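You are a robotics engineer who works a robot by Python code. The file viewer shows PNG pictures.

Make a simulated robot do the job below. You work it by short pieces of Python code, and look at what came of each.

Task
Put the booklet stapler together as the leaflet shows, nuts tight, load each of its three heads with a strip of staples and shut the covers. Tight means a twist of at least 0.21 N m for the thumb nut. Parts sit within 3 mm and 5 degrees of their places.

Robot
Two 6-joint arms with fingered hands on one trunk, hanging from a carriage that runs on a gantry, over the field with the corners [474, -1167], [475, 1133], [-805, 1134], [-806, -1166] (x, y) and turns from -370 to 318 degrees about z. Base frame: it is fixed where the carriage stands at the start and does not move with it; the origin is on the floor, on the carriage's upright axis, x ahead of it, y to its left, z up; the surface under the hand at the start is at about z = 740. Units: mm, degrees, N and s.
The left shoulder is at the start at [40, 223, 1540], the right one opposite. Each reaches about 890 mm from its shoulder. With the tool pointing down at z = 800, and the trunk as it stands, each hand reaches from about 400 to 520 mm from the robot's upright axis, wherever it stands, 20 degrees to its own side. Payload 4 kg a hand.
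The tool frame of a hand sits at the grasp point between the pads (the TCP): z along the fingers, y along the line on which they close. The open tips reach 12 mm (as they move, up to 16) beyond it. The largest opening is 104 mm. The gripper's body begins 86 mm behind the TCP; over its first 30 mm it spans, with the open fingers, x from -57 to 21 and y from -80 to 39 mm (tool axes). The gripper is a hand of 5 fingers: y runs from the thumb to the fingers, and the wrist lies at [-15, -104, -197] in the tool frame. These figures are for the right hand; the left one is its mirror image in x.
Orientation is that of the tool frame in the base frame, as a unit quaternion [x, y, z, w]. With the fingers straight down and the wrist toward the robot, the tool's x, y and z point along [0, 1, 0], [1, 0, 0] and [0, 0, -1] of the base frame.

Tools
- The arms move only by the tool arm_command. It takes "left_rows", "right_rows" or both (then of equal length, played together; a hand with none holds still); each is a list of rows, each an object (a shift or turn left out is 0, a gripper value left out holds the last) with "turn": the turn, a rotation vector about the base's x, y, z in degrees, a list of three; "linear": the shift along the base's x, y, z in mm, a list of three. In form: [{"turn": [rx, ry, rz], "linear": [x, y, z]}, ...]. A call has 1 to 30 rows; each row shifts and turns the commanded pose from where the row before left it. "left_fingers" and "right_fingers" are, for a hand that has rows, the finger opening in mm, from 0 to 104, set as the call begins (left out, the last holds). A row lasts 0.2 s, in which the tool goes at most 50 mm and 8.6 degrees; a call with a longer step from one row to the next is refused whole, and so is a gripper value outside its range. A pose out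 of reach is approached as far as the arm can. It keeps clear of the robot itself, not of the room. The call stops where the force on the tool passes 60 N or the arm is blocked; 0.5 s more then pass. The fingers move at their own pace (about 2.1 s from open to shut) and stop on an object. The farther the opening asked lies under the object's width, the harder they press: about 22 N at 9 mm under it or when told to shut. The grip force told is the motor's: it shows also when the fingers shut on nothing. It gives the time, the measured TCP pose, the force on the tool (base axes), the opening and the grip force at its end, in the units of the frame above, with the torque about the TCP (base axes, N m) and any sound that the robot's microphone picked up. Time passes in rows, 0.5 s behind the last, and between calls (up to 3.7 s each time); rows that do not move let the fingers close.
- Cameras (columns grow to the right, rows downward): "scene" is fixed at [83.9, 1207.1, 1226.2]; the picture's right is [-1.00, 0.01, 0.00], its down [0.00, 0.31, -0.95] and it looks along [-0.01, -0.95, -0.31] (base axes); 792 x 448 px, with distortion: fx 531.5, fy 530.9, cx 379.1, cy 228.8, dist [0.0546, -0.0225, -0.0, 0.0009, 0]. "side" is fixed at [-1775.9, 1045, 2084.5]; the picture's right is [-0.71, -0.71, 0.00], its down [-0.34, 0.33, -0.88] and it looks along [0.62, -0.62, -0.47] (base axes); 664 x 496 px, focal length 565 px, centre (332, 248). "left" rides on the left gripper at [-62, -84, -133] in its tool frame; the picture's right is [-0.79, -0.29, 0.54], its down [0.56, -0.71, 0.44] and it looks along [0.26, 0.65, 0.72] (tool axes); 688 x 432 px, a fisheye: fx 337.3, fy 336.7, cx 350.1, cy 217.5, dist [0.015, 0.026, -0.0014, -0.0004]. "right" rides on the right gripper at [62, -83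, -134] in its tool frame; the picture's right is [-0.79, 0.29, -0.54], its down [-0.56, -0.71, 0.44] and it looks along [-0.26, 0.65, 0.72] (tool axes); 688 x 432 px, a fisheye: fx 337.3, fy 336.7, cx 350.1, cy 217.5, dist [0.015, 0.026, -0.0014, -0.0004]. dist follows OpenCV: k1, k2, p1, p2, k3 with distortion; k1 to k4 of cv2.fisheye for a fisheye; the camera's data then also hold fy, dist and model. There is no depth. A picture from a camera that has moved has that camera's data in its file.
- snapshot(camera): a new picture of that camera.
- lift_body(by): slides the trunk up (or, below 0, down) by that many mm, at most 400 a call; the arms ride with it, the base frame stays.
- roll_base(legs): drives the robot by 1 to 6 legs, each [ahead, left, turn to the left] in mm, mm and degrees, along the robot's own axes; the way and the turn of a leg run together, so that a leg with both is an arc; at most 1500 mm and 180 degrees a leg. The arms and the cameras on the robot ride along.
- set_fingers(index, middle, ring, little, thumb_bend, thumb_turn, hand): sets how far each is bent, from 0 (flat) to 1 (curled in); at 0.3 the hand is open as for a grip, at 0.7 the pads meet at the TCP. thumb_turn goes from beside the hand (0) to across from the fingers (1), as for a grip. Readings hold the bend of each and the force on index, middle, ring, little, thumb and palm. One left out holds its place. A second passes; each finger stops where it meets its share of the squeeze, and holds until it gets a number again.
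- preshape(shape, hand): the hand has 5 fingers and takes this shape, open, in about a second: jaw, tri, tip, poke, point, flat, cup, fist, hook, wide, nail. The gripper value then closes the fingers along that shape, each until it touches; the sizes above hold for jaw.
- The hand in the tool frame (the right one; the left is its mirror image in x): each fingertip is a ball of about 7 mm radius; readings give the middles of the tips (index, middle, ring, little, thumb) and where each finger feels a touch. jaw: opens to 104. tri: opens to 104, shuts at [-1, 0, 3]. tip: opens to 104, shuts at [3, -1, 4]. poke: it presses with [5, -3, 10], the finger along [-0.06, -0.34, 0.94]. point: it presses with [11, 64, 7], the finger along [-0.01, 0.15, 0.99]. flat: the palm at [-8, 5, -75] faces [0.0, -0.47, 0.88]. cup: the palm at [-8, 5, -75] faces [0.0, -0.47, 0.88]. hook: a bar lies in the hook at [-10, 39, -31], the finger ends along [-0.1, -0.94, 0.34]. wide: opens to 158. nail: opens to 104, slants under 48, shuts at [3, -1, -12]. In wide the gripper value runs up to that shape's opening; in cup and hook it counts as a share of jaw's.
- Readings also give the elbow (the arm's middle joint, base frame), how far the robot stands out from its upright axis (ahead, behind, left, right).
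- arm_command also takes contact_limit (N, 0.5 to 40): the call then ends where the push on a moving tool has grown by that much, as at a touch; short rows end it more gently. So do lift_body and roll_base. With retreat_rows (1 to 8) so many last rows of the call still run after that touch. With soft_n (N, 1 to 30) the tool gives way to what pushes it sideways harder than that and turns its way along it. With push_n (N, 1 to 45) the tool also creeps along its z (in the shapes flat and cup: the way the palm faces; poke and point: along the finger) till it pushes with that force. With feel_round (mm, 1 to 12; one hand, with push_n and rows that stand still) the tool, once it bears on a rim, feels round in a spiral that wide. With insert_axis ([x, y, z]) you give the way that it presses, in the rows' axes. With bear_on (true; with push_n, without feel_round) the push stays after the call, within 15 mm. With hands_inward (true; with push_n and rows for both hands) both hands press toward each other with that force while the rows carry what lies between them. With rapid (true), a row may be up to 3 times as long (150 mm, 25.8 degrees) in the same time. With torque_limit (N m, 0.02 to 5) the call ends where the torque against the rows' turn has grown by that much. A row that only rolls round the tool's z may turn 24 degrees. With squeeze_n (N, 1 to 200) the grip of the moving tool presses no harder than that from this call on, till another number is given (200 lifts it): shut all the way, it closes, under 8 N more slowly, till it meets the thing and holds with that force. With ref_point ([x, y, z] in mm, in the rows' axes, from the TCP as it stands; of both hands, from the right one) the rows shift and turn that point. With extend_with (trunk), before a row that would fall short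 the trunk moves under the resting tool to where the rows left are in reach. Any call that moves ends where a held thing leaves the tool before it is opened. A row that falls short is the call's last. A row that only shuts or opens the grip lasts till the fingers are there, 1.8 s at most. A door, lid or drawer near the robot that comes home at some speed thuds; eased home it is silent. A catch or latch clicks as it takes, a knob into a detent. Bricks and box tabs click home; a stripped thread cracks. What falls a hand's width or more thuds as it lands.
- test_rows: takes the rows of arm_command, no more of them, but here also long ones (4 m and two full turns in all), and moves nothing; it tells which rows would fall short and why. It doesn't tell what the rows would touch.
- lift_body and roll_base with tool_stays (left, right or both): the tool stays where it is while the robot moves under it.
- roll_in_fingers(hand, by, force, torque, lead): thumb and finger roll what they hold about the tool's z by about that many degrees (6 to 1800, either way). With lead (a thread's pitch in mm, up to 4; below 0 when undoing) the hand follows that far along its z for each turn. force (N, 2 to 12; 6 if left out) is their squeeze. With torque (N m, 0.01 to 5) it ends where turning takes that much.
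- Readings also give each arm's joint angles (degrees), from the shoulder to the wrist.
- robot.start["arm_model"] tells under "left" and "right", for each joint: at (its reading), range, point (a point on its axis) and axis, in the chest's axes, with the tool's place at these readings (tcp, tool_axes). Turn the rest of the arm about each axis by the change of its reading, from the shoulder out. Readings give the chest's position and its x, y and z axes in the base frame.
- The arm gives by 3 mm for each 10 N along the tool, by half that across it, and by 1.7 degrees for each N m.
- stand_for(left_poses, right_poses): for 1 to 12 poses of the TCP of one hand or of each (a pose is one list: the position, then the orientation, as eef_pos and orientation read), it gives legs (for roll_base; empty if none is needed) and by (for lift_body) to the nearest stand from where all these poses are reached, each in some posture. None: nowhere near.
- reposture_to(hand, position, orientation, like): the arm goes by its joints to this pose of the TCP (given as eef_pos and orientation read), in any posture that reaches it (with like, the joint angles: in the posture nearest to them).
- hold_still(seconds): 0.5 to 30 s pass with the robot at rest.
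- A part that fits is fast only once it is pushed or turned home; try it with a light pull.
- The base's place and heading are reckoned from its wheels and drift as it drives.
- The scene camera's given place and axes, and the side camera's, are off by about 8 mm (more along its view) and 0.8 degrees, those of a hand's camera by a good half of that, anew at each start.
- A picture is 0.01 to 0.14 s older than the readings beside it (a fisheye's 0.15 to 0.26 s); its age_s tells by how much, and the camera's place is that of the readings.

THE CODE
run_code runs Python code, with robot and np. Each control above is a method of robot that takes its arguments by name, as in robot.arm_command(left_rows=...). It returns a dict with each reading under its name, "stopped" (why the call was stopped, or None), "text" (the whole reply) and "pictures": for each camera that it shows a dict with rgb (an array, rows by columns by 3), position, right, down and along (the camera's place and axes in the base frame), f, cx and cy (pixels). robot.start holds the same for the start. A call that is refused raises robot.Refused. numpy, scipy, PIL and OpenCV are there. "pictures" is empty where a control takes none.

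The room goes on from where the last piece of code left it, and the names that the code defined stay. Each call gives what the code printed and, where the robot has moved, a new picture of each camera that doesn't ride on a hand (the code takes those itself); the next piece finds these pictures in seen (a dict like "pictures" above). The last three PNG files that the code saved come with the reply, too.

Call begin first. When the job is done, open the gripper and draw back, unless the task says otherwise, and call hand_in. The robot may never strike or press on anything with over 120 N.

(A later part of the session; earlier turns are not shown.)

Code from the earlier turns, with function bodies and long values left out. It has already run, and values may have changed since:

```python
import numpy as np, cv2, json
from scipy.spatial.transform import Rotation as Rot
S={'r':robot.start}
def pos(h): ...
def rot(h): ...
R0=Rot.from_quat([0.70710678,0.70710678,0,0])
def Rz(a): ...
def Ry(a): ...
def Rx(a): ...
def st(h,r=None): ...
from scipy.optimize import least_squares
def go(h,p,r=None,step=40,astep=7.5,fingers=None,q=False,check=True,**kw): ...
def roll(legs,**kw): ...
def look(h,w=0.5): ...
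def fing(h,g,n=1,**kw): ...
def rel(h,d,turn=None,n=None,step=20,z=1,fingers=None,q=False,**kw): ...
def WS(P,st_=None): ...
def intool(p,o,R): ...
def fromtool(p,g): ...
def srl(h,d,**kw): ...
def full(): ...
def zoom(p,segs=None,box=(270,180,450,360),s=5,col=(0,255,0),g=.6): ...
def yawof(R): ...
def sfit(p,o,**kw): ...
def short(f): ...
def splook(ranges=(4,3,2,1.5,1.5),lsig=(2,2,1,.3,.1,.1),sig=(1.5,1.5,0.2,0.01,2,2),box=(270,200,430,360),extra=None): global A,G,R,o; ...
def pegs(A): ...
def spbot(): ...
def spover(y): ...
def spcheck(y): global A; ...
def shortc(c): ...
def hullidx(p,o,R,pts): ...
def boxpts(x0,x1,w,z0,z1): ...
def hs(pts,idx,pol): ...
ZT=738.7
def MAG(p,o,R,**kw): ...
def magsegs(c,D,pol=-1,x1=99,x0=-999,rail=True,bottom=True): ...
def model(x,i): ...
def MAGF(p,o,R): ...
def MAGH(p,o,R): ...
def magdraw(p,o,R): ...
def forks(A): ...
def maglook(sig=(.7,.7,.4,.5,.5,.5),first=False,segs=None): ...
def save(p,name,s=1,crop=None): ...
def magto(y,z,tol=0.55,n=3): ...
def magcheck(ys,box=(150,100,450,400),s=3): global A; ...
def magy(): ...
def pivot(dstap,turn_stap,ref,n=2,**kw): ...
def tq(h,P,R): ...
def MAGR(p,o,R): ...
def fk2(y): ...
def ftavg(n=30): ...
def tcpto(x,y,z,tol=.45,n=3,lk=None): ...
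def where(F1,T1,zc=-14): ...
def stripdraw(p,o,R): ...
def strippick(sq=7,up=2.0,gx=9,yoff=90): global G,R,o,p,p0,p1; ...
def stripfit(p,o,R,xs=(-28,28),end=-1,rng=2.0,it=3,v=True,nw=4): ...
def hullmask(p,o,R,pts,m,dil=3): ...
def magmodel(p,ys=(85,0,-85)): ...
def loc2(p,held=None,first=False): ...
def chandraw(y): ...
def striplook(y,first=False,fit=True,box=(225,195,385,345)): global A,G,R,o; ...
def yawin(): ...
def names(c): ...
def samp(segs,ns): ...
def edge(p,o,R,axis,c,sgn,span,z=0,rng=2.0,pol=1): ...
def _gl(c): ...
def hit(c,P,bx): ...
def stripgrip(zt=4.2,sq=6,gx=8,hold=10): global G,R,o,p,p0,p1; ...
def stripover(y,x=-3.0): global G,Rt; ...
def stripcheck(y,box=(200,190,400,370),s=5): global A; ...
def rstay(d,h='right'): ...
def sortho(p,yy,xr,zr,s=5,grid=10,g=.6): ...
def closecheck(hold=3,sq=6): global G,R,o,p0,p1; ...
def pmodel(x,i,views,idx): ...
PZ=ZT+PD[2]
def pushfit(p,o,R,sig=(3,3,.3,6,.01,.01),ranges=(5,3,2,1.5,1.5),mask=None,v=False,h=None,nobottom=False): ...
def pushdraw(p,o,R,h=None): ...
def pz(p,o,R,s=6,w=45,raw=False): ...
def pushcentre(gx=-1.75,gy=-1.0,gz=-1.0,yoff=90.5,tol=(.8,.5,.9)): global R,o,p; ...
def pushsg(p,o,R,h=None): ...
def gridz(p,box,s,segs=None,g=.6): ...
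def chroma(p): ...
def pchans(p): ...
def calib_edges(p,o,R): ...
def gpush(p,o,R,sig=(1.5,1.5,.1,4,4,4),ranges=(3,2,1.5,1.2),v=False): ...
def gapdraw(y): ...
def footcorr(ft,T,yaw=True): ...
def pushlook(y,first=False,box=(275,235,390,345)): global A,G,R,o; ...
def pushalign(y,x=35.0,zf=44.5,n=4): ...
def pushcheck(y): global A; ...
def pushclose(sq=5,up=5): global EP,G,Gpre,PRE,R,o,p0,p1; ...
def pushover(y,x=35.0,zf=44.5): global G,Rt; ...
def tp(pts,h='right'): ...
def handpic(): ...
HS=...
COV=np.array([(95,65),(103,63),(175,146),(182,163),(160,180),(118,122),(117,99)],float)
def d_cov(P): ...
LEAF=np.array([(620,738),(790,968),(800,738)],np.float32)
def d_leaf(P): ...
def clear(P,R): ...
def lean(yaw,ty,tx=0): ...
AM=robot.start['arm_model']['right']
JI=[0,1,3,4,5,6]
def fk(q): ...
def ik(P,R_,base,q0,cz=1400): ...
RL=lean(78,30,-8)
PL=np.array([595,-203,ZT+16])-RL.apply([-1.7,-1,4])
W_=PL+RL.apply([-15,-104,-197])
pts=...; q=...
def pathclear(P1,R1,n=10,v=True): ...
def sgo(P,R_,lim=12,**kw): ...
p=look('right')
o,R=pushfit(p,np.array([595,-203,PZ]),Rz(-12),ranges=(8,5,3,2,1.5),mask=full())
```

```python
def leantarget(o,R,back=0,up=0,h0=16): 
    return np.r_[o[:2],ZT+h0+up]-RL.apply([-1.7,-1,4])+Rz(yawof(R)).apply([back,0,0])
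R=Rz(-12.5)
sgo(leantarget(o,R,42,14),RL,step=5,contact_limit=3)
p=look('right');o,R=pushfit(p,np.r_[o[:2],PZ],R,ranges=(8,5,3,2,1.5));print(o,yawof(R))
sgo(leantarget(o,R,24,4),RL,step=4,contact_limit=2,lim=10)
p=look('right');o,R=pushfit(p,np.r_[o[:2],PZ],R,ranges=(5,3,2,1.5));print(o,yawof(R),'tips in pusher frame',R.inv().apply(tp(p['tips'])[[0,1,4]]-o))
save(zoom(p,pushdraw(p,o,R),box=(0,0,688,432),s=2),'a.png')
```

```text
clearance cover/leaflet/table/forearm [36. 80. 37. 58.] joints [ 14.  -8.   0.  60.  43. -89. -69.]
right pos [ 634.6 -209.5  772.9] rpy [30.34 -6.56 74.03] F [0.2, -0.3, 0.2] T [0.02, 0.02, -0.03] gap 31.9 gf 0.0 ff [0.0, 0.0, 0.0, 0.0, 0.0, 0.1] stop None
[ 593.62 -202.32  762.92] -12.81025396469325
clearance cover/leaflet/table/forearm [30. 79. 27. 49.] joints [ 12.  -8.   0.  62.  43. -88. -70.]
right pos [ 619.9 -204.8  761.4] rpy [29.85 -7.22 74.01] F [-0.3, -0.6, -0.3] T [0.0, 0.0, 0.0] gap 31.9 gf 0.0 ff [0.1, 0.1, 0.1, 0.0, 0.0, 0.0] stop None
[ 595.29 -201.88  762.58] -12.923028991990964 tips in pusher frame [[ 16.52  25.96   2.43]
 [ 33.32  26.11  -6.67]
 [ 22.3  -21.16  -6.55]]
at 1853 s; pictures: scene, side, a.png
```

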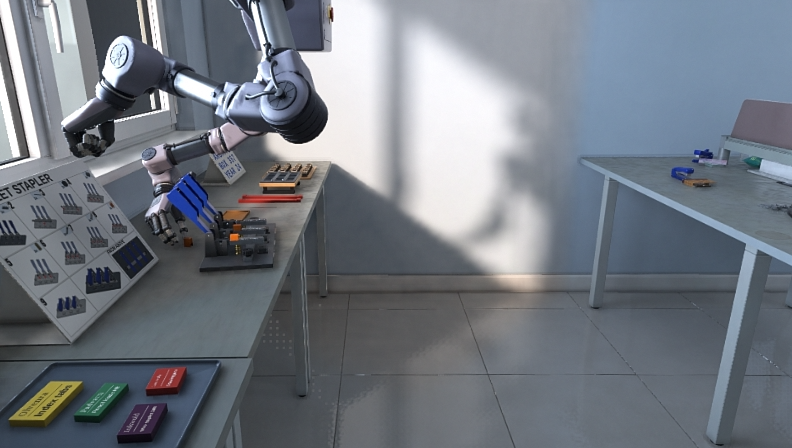

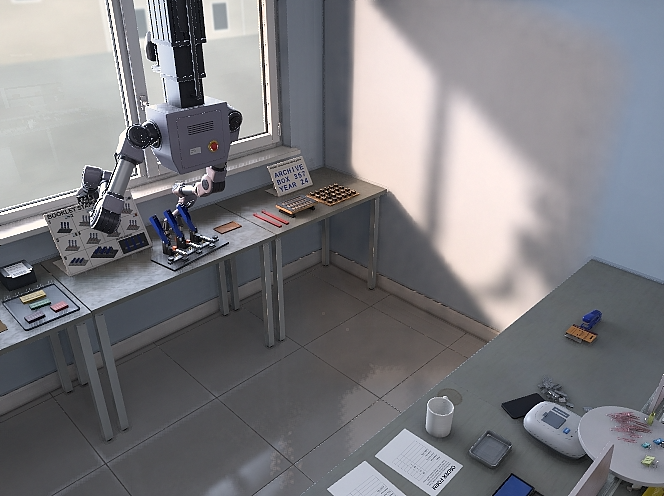

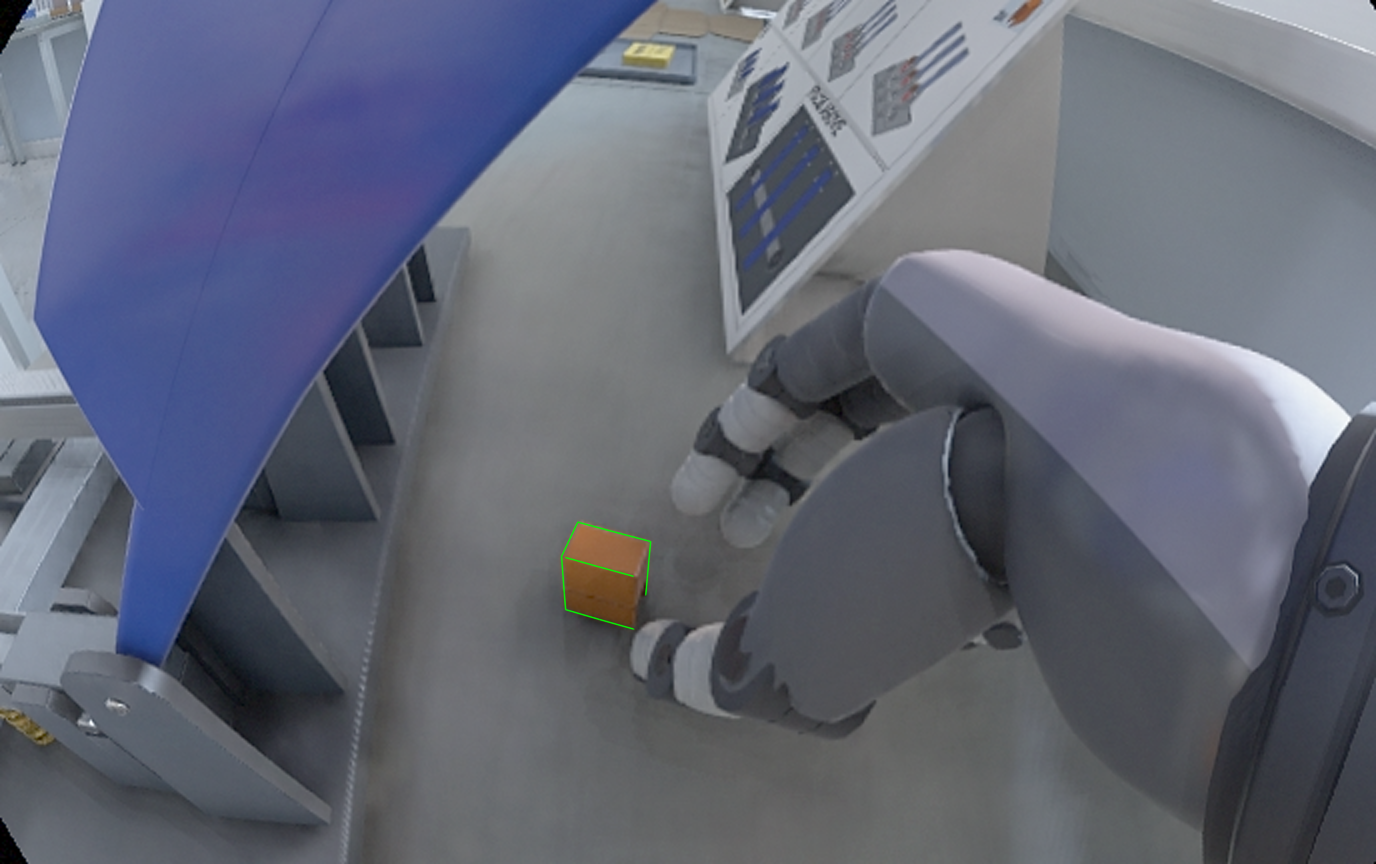

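```python
TC=np.array([(6.3,10.4,4.5),(-10.2,11.2,4.5),(-.8,-12.8,3.2)])
def leanerr(p,o,R):
    T=R.inv().apply(p['tcp']+Rot.from_quat(p['q']).apply(TC)-o)
    return np.array([(T[0,0]+T[1,0])/2,((T[0,1]+T[1,1])/2+T[2,1])/2,T[0,2]+3.8]),T
e,T=leanerr(p,o,R);print(e,T)
sgo(pos('right')-R.apply(e),rot('right'),step=3,contact_limit=2,lim=8)
for i in range(4):
    p=look('right');o,R=pushfit(p,np.r_[o[:2],PZ],R,ranges=(4,3,2,1.5));e,T=leanerr(p,o,R);print(o,yawof(R),'err',e)
    if (np.abs(e)<[1.2,.6,1.0]).all(): break
    if i<3: rel('right',-R.apply(e),n=2,q=True,z=2)
print(T,clear(pos('right'),rot('right')))
save(np.hstack([pz(p,o,R),pz(p,o,R,raw=True)]),'a.png')
```

```text
[24.68  2.31  3.27] [[17.48 13.56 -0.53]
 [31.87 14.62 -8.58]
 [23.06 -9.48 -5.84]]
clearance cover/leaflet/table/forearm [21. 75. 23. 41.] joints [  8.  -9.   0.  66.  42. -88. -70.]
right pos [ 593.6 -202.5  758.9] rpy [29.85 -7.22 74.01] F [-0.1, 0.6, 0.5] T [-0.02, 0.04, -0.02] gap 31.9 gf 0.1 ff [0.0, 0.1, 0.1, 0.1, 0.1, 0.1] stop None
[ 595.07 -202.89  762.91] -12.280699365619444 err [-1.22 -0.44  0.33]
[ 595.32 -202.43  762.93] -12.712823862189293 err [1.92 0.92 0.12]
[ 594.   -201.87  762.73] -12.641664608969736 err [ 0.19 -0.77 -0.49]
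[ 593.92 -201.83  762.69] -12.702390935524772 err [ 0.26 -0.78 -0.44]
[[ -6.94  10.5   -4.24]
 [  7.45  11.5  -12.29]
 [ -1.45 -12.57  -9.55]] (np.float64(21.62395682470907), 24, np.float64(76.32402416330187), np.float64(22.319318062440857), np.float64(4.461443414490077))
at 1860 s; pictures: scene, side, a.png
```

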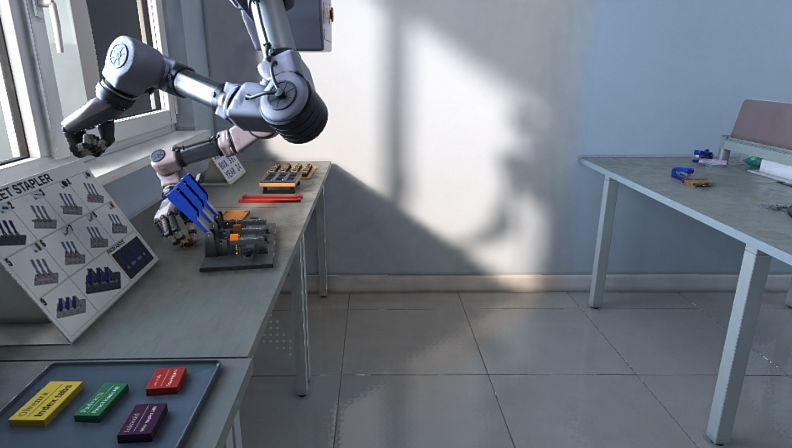

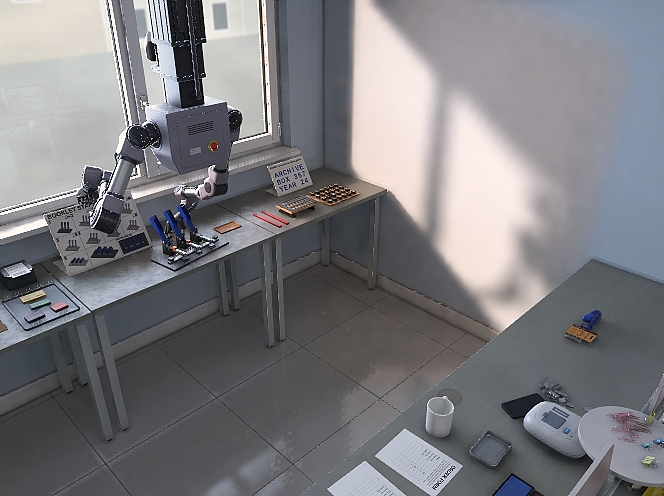

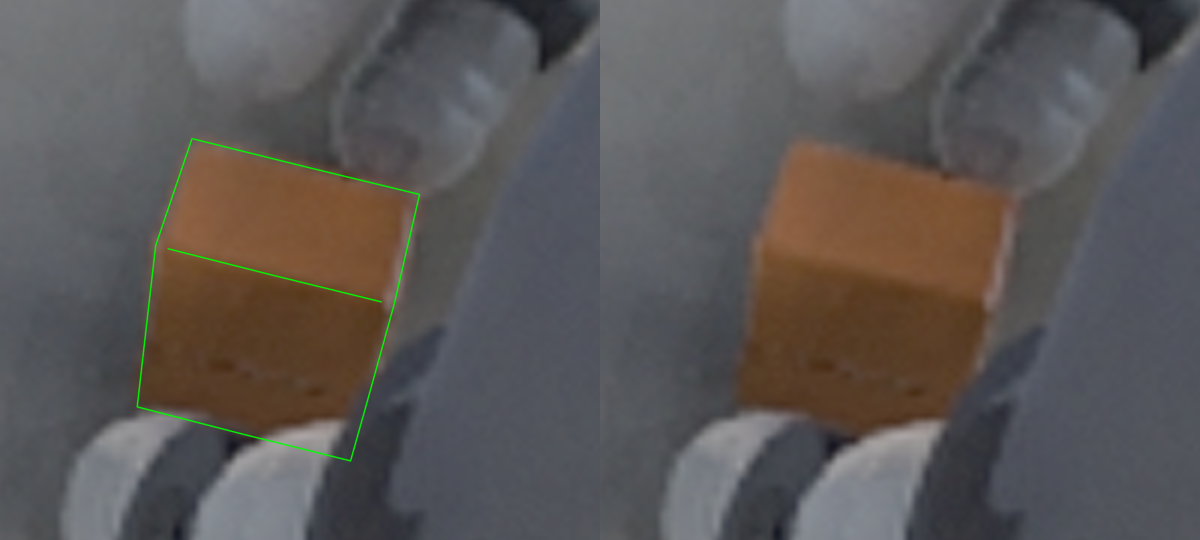

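```python
PRE=p;Gpre=intool(p,o,R);ZG=pos('right')[2]
fing('right',0,n=5,squeeze_n=5);st('right')
p0=look('right');print(p0['tips'])
rel('right',[0,0,4],n=3);robot.hold_still(seconds=2)
p1=look('right');st('right')
bb=(300,230,390,325)
save(np.hstack([gridz(q,bb,7,pushdraw(q,*fromtool(q,Gpre))) for q in (PRE,p0,p1)]),'a.png')
```

```text
right pos [ 594.4 -202.   758.3] rpy [29.85 -7.22 74.01] F [0.0, -0.9, 0.4] T [-0.02, 0.0, -0.03] gap 8.6 gf 5.2 ff [2.1, 3.1, 0.0, 0.0, 5.2, 0.0] stop None
[[7.2, 12.1, 3.7], [-10.1, 9.1, 3.5], [-26.8, -5.1, -64.2], [-43.2, -8.5, -69.1], [0.4, -13.2, 3.0]]
right pos [ 593.7 -202.4  762.4] rpy [29.85 -7.22 74.01] F [-0.1, 0.0, -0.6] T [0.01, 0.02, 0.01] gap 8.6 gf 4.2 ff [2.2, 3.1, 0.0, 0.1, 5.3, 0.0] stop None
right pos [ 593.8 -202.5  762.4] rpy [29.85 -7.22 74.01] F [0.6, 0.1, 0.5] T [0.0, -0.02, 0.02] gap 8.5 gf 5.1 ff [2.1, 3.1, 0.0, 0.0, 5.2, 0.0] stop None
at 1867 s; pictures: scene, side, a.png
```

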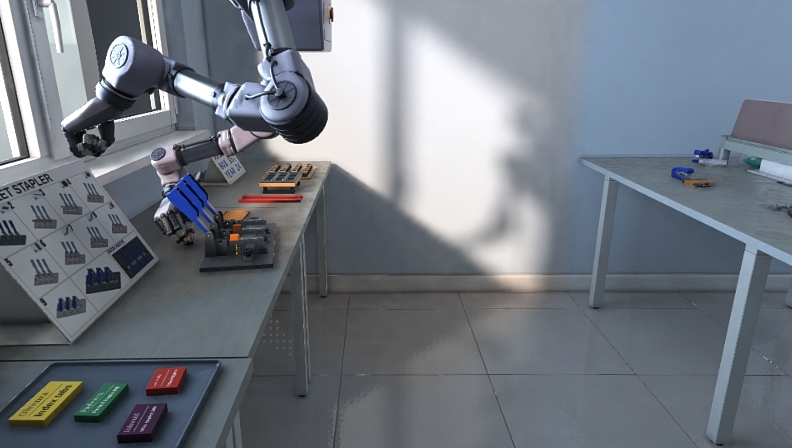

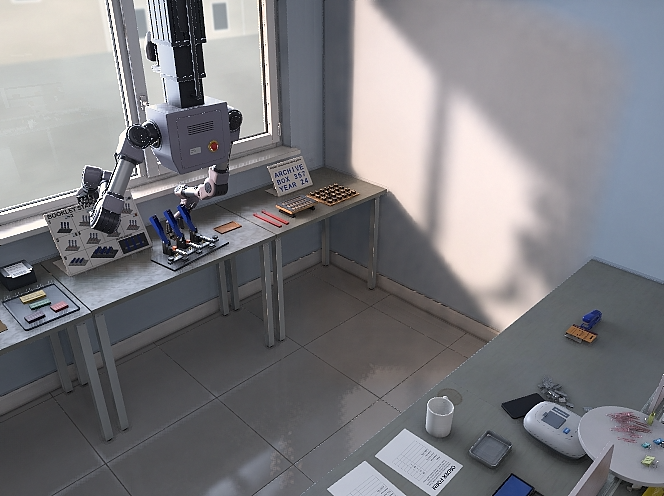

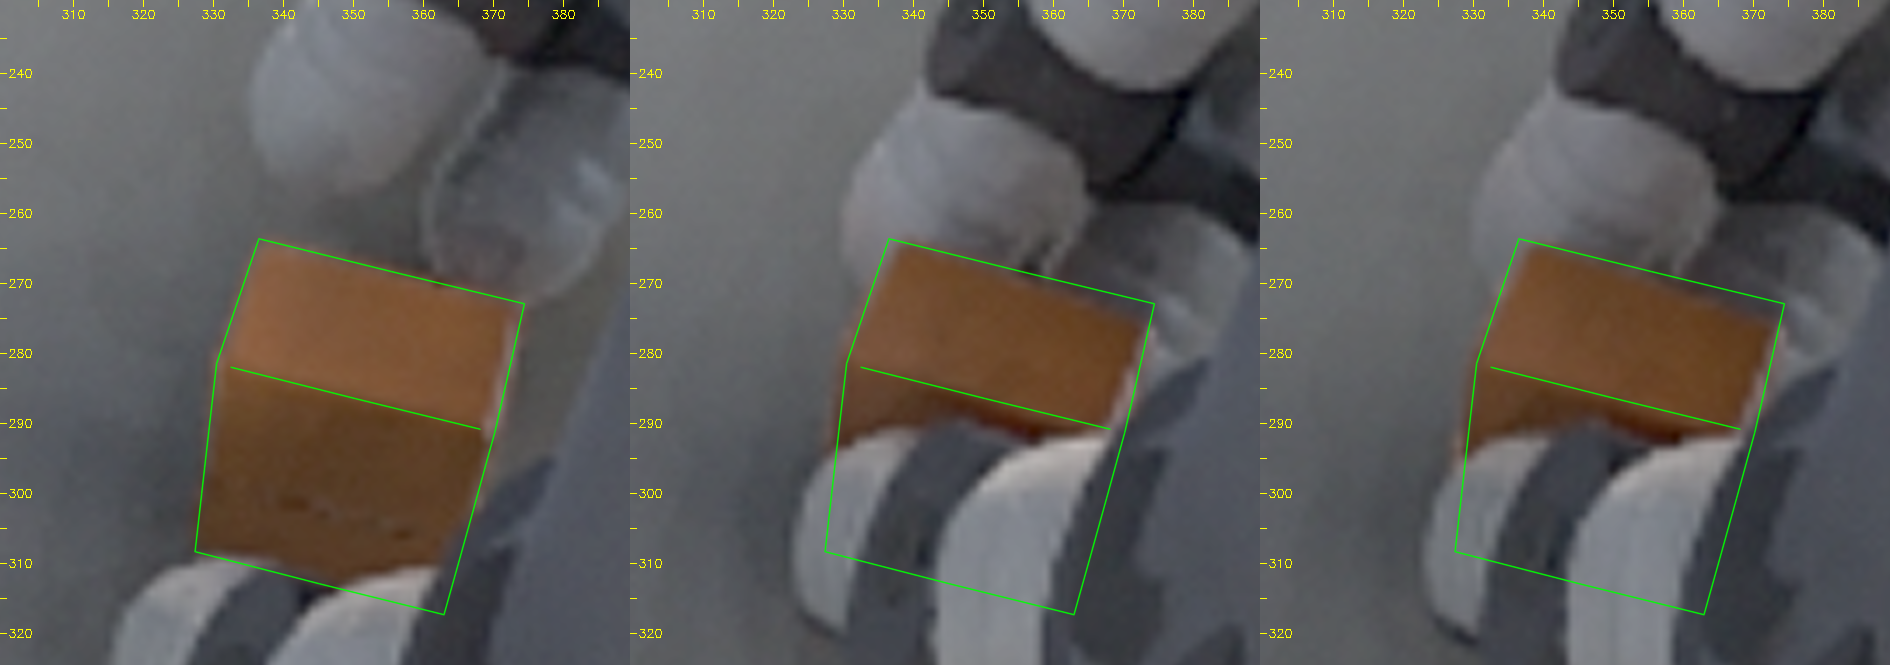

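```python
Rl=rot('right')
sgo([630,-225,766],Rl,step=8)
sgo([630,-370,766],Rl,step=15)
p=look('right');a=gridz(p,bb,7,pushdraw(p,*fromtool(p,Gpre)))
r=rel('right',[0,0,-(pos('right')[2]-ZG+3)],n=11,z=0,contact_limit=1.5)
p=look('right');b=gridz(p,bb,7,pushdraw(p,*fromtool(p,Gpre)));print(pos('right'),ZG,S['r']['right_mean force'])
save(np.hstack([a,b]),'a.png')
```

```text
clearance cover/leaflet/table/forearm [22. 77. 27. 41.] joints [ 14.  -6.   0.  60.  45. -89. -71.]
right pos [ 630.7 -225.2  766.9] rpy [29.85 -7.22 74.01] F [-0.5, 0.0, -0.4] T [0.0, 0.01, 0.01] gap 8.5 gf 4.4 ff [2.0, 3.1, 0.1, 0.0, 5.3, 0.0] stop None
clearance cover/leaflet/table/forearm [50. 94. 30. 67.] joints [ 16.  10.   0.  55.  58. -94. -78.]
right pos [ 629.8 -368.7  763.7] rpy [29.85 -7.22 74.01] F [-0.3, 0.3, -0.2] T [0.03, 0.0, 0.02] gap 8.5 gf 5.8 ff [2.2, 3.1, 0.0, 0.1, 5.2, 0.0] stop None
  >> stopped in row 11 (right hand): the force on the tool changed by as much as was asked; the commanded pose now lies on the row's line, as far along as the tool got
right pos [ 629.9 -370.2  758.2] rpy [29.85 -7.22 74.01] F [0.3, 0.2, 2.8] T [0.02, 0.0, -0.01] gap 5.3 gf 5.4 ff [2.3, 2.9, 0.0, 0.0, 5.3, 0.1] stop stopped in row 11 (right hand): the force on the tool changed by as much as was asked; the commanded pose now lies on the row's line, as far along as the tool got
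[ 629.8 -370.3  758.2] 757.9 [0.09, 0.18, 2.55]
at 1875 s; pictures: scene, side, a.png
```

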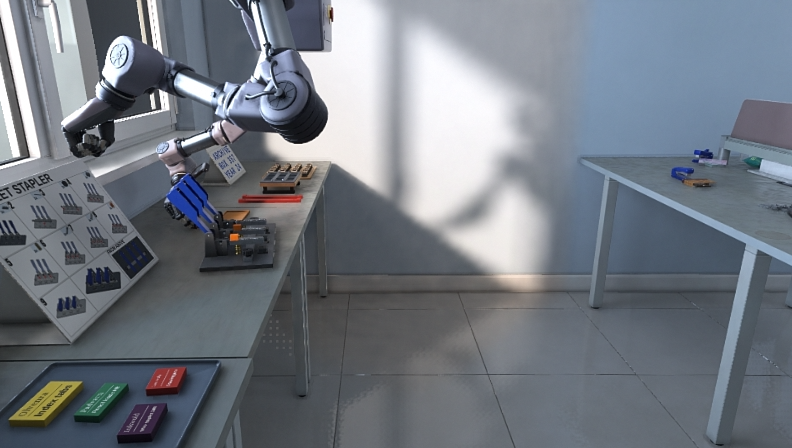

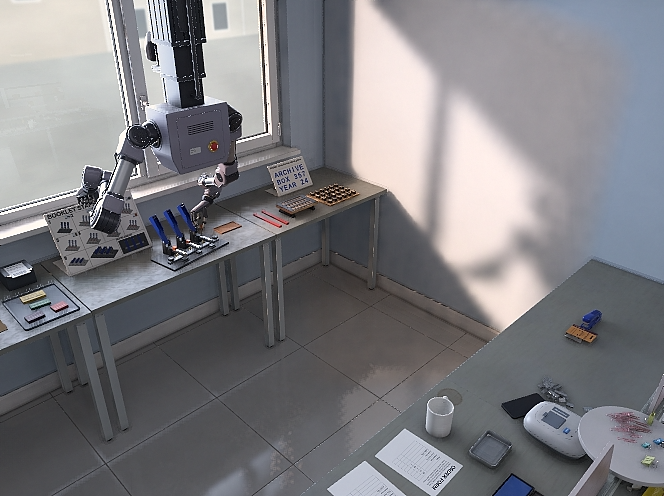

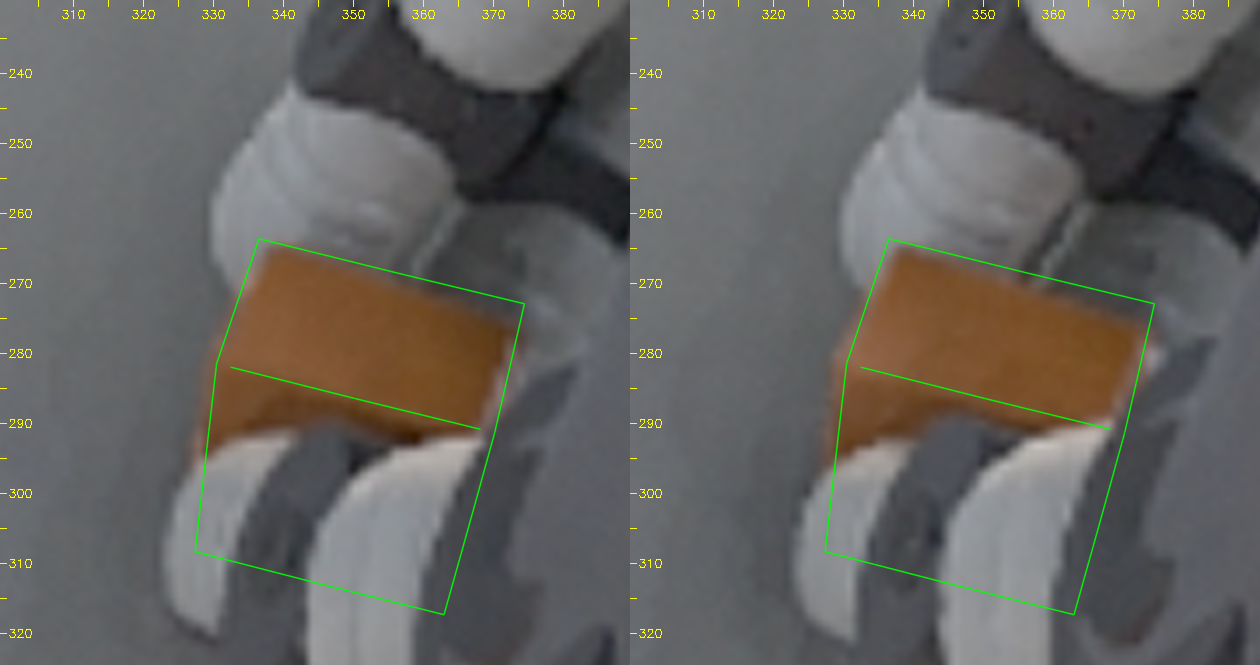

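```python
o,R=fromtool(p,Gpre)
fing('right',16,n=3);fing('right',30,n=3);st('right')
rel('right',[5,0,35],n=5)
sgo([634,-378,800],Rz(72)*R0)
p=look('right');o,R=pushfit(p,np.r_[o[:2],PZ],Rz(-18),ranges=(8,5,3,2,1.5));o,R=pushfit(p,np.r_[o[:2],PZ],R,v=True);print(o,yawof(R))
print(clear(o,Rz(yawof(R)+90)*R0))
save(np.hstack([pz(p,o,R),pz(p,o,R,raw=True)]),'a.png')
```

```text
right pos [ 629.2 -369.5  757.9] rpy [29.85 -7.22 74.01] F [0.0, 0.2, 0.6] T [-0.01, -0.03, -0.01] gap 26.7 gf 0.1 ff [0.0, 0.0, 0.0, 0.0, 0.1, 0.1] stop None
right pos [ 632.7 -369.3  792.9] rpy [29.96 -7.21 74.01] F [-0.2, 0.2, -0.1] T [-0.04, 0.02, 0.0] gap 26.7 gf 0.1 ff [0.1, 0.1, 0.1, 0.0, 0.0, 0.1] stop None
clearance cover/leaflet/table/forearm [ 80. 239.  57. 180.] joints [ -7.   7.   0.  98.  43. -80. -74.]
right pos [ 635.  -377.   799.6] rpy [ 0.36 -0.06 71.7 ] F [0.7, 0.9, 0.0] T [0.03, 0.04, -0.01] gap 26.7 gf 0.0 ff [0.0, 0.0, 0.1, 0.0, 0.0, 0.1] stop None
efit n [158, 36] of [158, 47] med px 0.20 x [-0.01  0.    0.   -0.02  0.   -0.  ] sd [0.08 0.06 0.09 0.54 0.   0.  ]
[ 628.87 -371.68  762.93] -19.288624087613734
(np.float64(81.16875350964519), 4, np.float64(230.78141218576502), np.float64(30.22783623984219), np.float64(11.22783623984219))
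at 1882 s; pictures: scene, side, a.png
```

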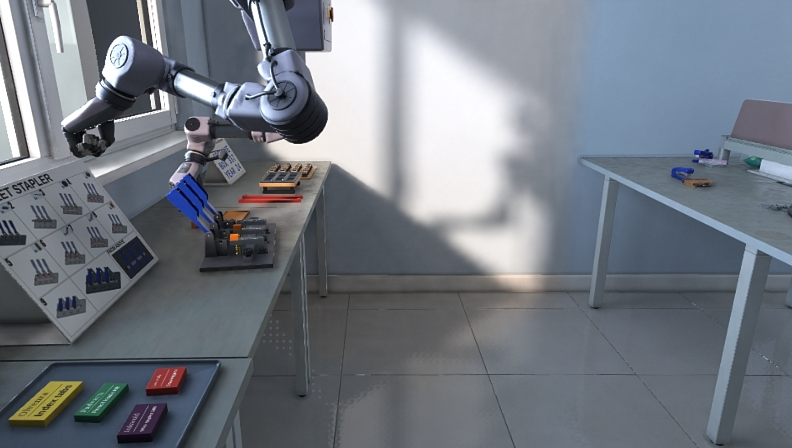

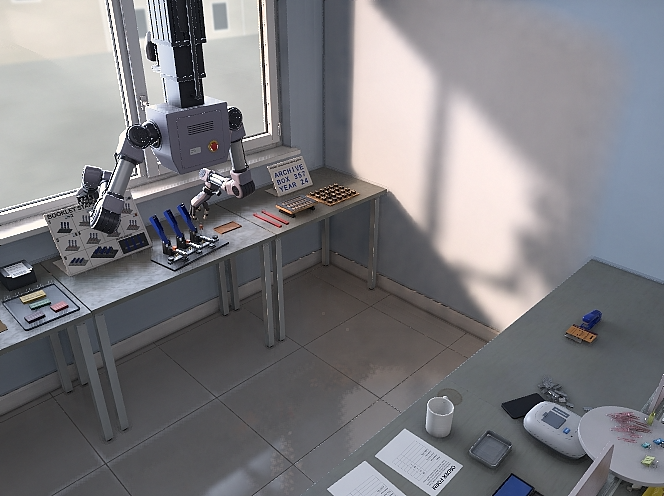

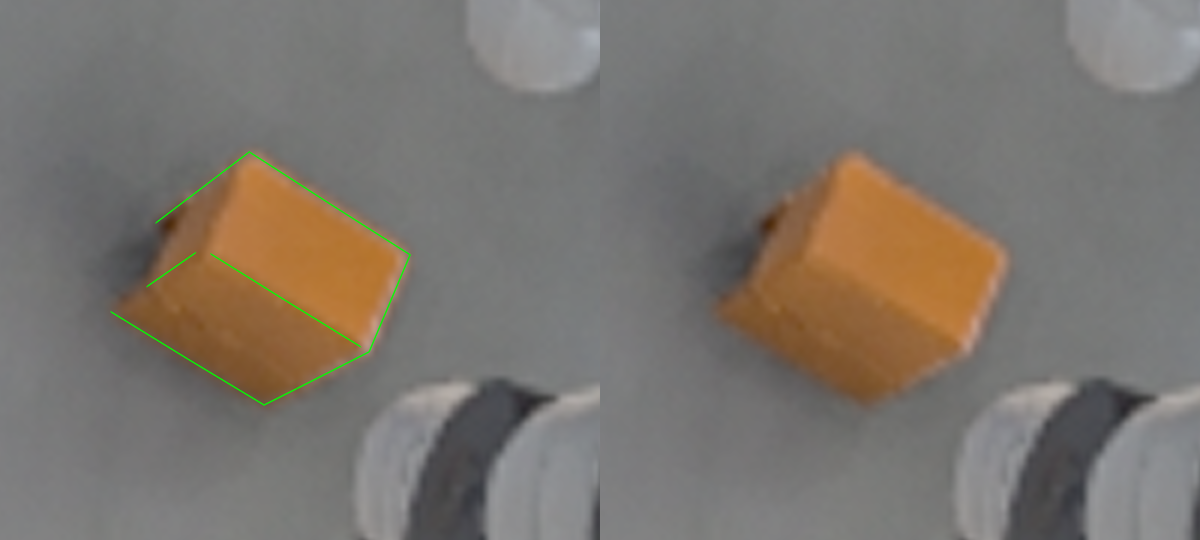

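```python
pushcentre(gx=-1.9,gy=-.8,gz=-1.2,yoff=89.5)
g=intool(p,o,R)[0]
assert abs(g[0]+1.9)<1.2 and abs(g[1]+.8)<.9
pushclose()
```

```text
hover [ 628.62 -369.81  763.1 ] -18.04467929687316 [-3.13 -0.27 20.71]
low [-0.51 -1.19 -1.69] dyaw 0.5 [7.5, 22.9, 4.5] [-9.8, 22.1, 4.6] [0.3, -22.4, 2.3]
low [-1.85 -2.02 -0.84] dyaw -0.2 [7.5, 22.9, 4.5] [-9.8, 22.1, 4.6] [0.3, -22.4, 2.3]
low [-2.47 -0.25  0.24] dyaw 0.1 [7.5, 22.9, 4.5] [-9.8, 22.1, 4.6] [0.3, -22.4, 2.3]
low [-1.93 -1.13 -3.01] dyaw -0.1 [7.5, 22.9, 4.5] [-9.8, 22.1, 4.6] [0.3, -22.4, 2.3]
low [-1.49 -0.69 -1.07] dyaw 0.5 [7.5, 22.9, 4.5] [-9.8, 22.1, 4.6] [0.3, -22.4, 2.3]
[-0.08 -0.13] 1; [-0.08  0.27] -1; [0.16 0.05] -1; [ 0.05 -0.11] 1; [-0.24 -0.02] 1; [-0.39 -0.01] 1; [-0.33  0.01] -1; [-0.15 -0.13] -1; 
right pos [ 627.1 -368.6  761.6] rpy [ 0.39  0.42 70.42] F [-0.3, -0.2, 0.8] T [-0.02, 0.01, -0.02] gap 5.5 gf 4.8 ff [3.1, 2.9, 0.0, 0.0, 6.0, 0.1] stop None
efit n [105, 27, 14] of [123, 27, 20] med px 0.20 x [ 0.36  0.68 -0.   -0.5  -0.89 -1.17] sd [0.13 0.11 0.1  0.52 0.53 0.4 ]
gripped [-1.61  0.08 -1.08] [-19.1   -1.22  -0.83] [6.1, 11.6, 4.5] [-9.3, 11.9, 3.7] [0.1, -10.1, 4.1]
right pos [ 627.4 -369.8  767.2] rpy [ 0.28  0.4  70.42] F [-1.0, 0.1, -1.0] T [0.01, 0.03, 0.02] gap 5.5 gf 4.9 ff [3.3, 2.7, 0.1, 0.0, 6.0, 0.0] stop None
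efit n [109, 25, 12] of [123, 27, 20] med px 0.28 x [ 0.08  0.09  0.   -2.87 -0.67 -0.25] sd [0.13 0.11 0.1  0.52 0.53 0.41]
lifted [-1.54 -0.57 -1.08] [-21.48  -0.72  -0.02] foot [-2.   -0.42 23.12]
right pos [ 627.4 -369.7  767.2] rpy [ 0.39  0.42 70.42] F [-1.0, 0.3, 0.4] T [0.0, 0.02, 0.01] gap 5.9 gf 4.8 ff [3.4, 2.0, 0.1, 0.0, 5.6, 0.0] stop None
at 1897 s; pictures: scene, side, a.png, b.png
```

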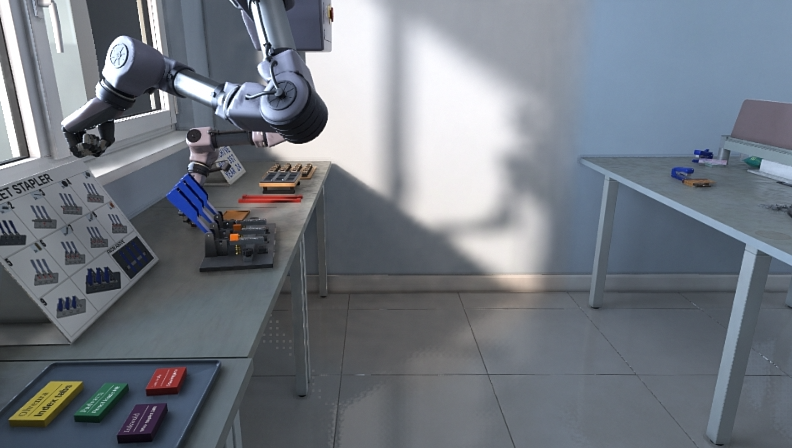

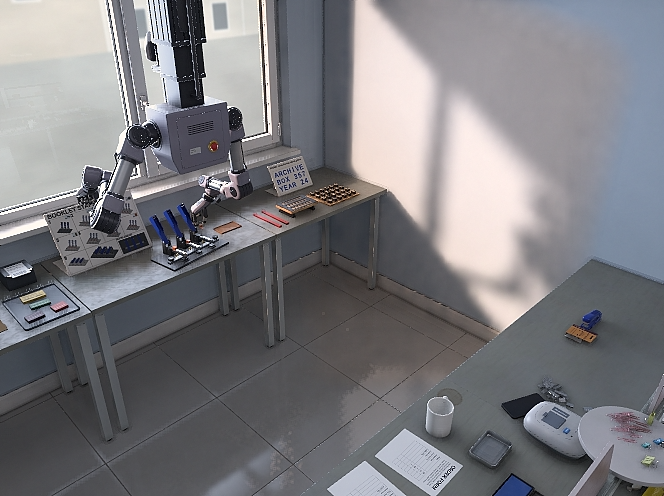

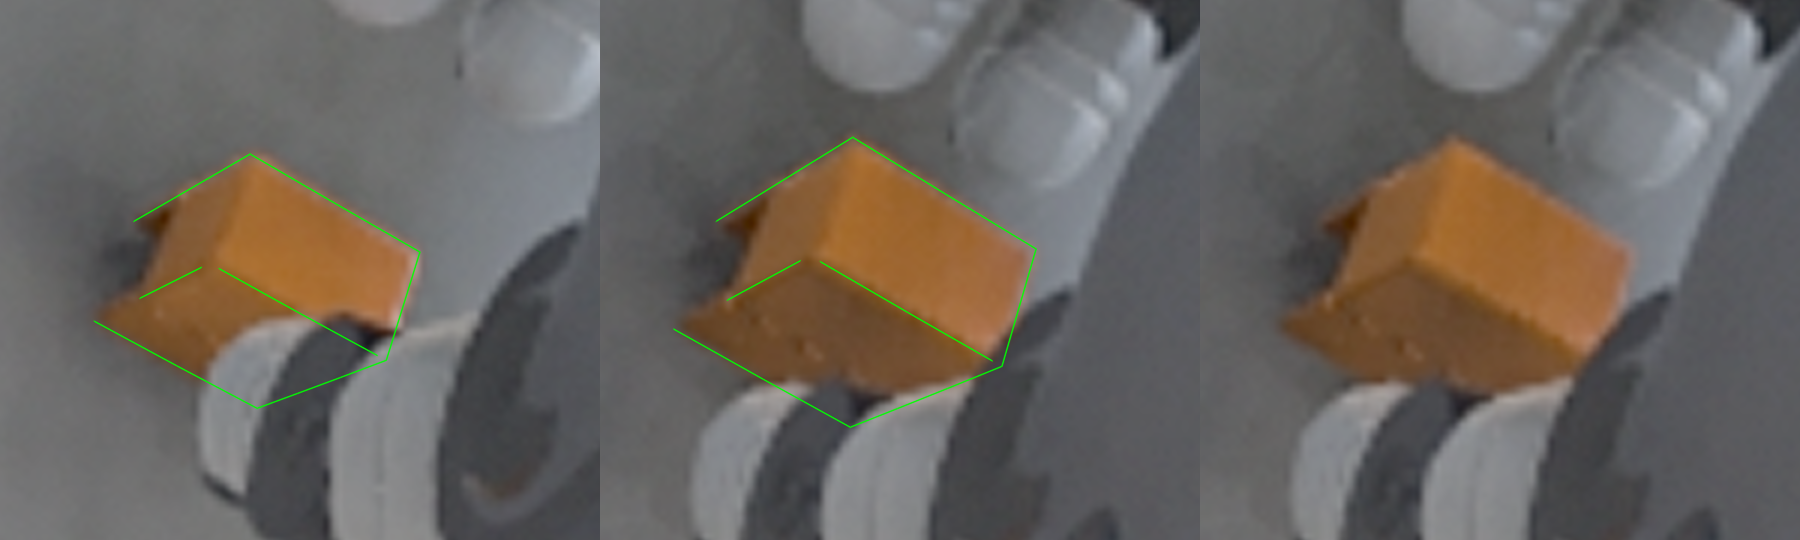

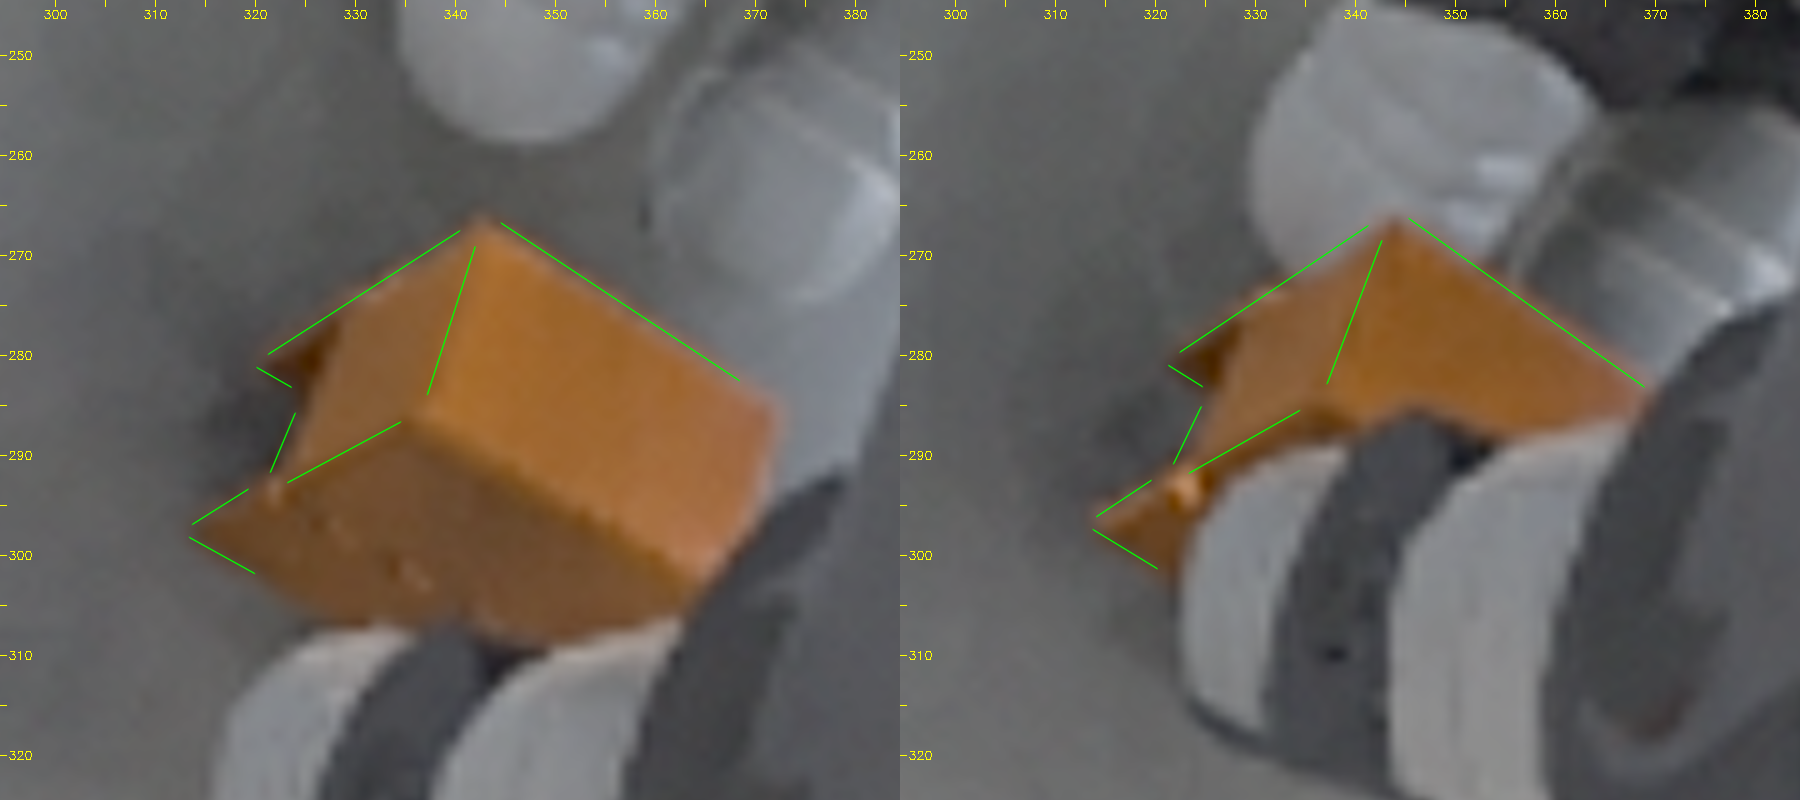

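```python
G=(np.array([-1.85,-.25,-1.08]),R0.inv()*Rz(-89.8))
rel('right',[0,-10,25]);sgo([620,-430,865],rot('right'))
roll([[-200,60,0]]);st('right')
ft=pushover(-85)
```

```text
right pos [ 625.2 -378.8  792.3] rpy [ 0.39  0.42 70.3 ] F [0.4, 0.0, 0.0] T [0.03, 0.02, -0.02] gap 5.9 gf 4.8 ff [3.6, 2.1, 0.0, 0.1, 5.6, 0.0] stop None
clearance cover/leaflet/table/forearm [ 80. 241.  59. 178.] joints [-11.  21.   0. 111.  53. -82. -63.]
right pos [ 622.1 -430.1  865.1] rpy [ 0.39  0.42 70.42] F [-0.1, -0.7, 0.7] T [0.01, -0.02, 0.03] gap 5.9 gf 5.3 ff [3.6, 2.0, 0.0, 0.0, 5.6, 0.0] stop None
base [76.1, -104.7, -0.1] None
right pos [ 422.5 -371.8  863.7] rpy [ 0.17  0.38 70.08] F [0.7, 0.4, -0.4] T [-0.01, 0.0, -0.02] gap 5.9 gf 5.1 ff [3.5, 2.1, 0.0, 0.1, 5.6, 0.0] stop None
right pos [ 449.9 -273.   851.6] rpy [-0.11  0.01 98.49] F [-0.2, 0.5, 0.0] T [0.03, -0.01, -0.02] gap 5.7 gf 5.1 ff [3.3, 2.2, 0.0, 0.0, 5.5, 0.0] stop None
foot [ 21.25 -84.39  75.08] ypr [ 0.21 -0.24  0.29] tcp [ 19.3  -84.26  98.2 ] corr [-0.93 -0.41  2.51 -0.22] F [-0.42, 0.21, -0.16] [3.2, 2.0, 0.1, 0.0, 5.4, 0.1]
foot [ 34.41 -84.8   50.88] ypr [ 0.26 -0.21  0.17] tcp [ 32.48 -84.62  73.99] corr [-0.2  -0.36  2.01 -0.27] F [-0.01, -0.28, -0.15] [3.4, 2.1, 0.0, 0.1, 5.4, 0.1]
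foot [ 34.98 -86.52  45.5 ] ypr [ 0.05 -0.09 -0.  ] tcp [ 33.1  -86.27  68.61] corr [-1.26 -0.93 -0.12 -0.06] F [-0.12, -0.25, 0.14] [3.3, 2.1, 0.1, 0.0, 5.4, 0.0]
foot [ 35.21 -83.5   43.77] ypr [ 0.01 -0.08 -0.06] tcp [ 33.33 -83.22  66.89] corr [-0.83 -1.07 -0.49 -0.02] F [0.14, -0.16, -0.15] [3.3, 2.1, 0.1, 0.0, 5.4, 0.0]
foot [ 34.99 -84.5   44.91] ypr [ 0.03 -0.05 -0.11] tcp [ 33.12 -84.2   68.03] corr [-0.97 -1.38 -0.03 -0.04] F [0.08, -0.27, 0.39] [3.3, 2.1, 0.1, 0.0, 5.4, 0.0]
foot [ 35.04 -86.2   44.25] ypr [ 0.03 -0.07  0.04] tcp [ 33.16 -85.96  67.37] corr [-0.48 -0.05 -0.87 -0.04] F [0.22, 0.16, 0.16] [3.3, 2.1, 0.0, 0.0, 5.4, 0.1]
at 1912 s; pictures: scene, side, a.png
```

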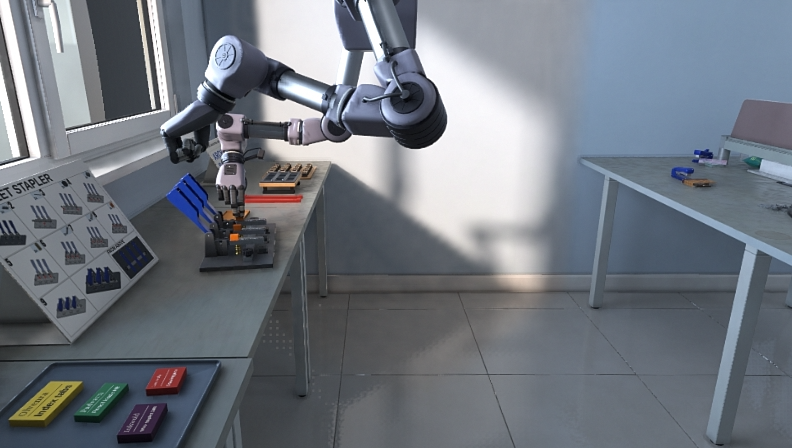

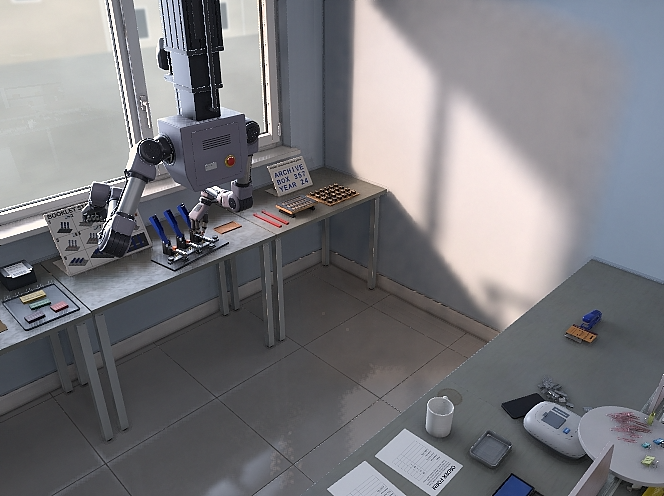

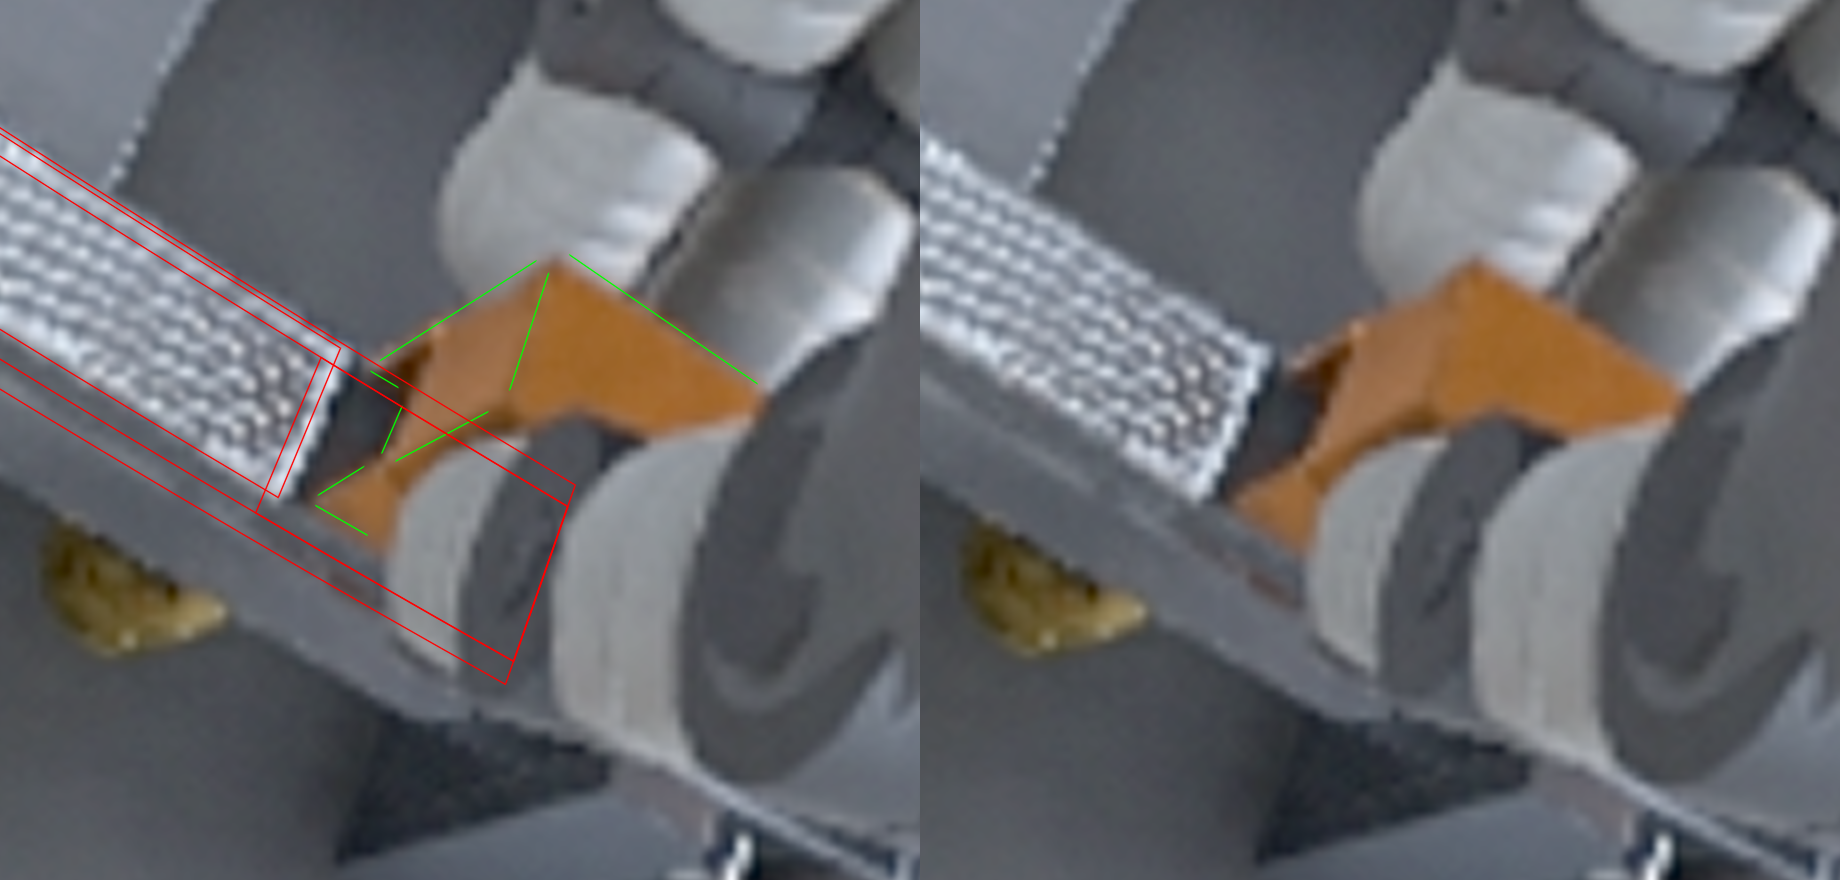

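```python
srl('right',[0.3,0.9,-1.5],n=2,q=True,z=2)
g,ft=pushlook(-85)
```

```text
foot [ 35.21 -83.43  43.03] ypr [ 0.02 -0.07 -0.13] tcp [ 33.34 -83.12  66.14] corr [-0.63 -1.08  0.45 -0.03] F [-0.1, -0.39, 0.26] [3.3, 2.1, 0.0, 0.0, 5.4, 0.0]
at 1914 s; pictures: scene, side, a.png
```

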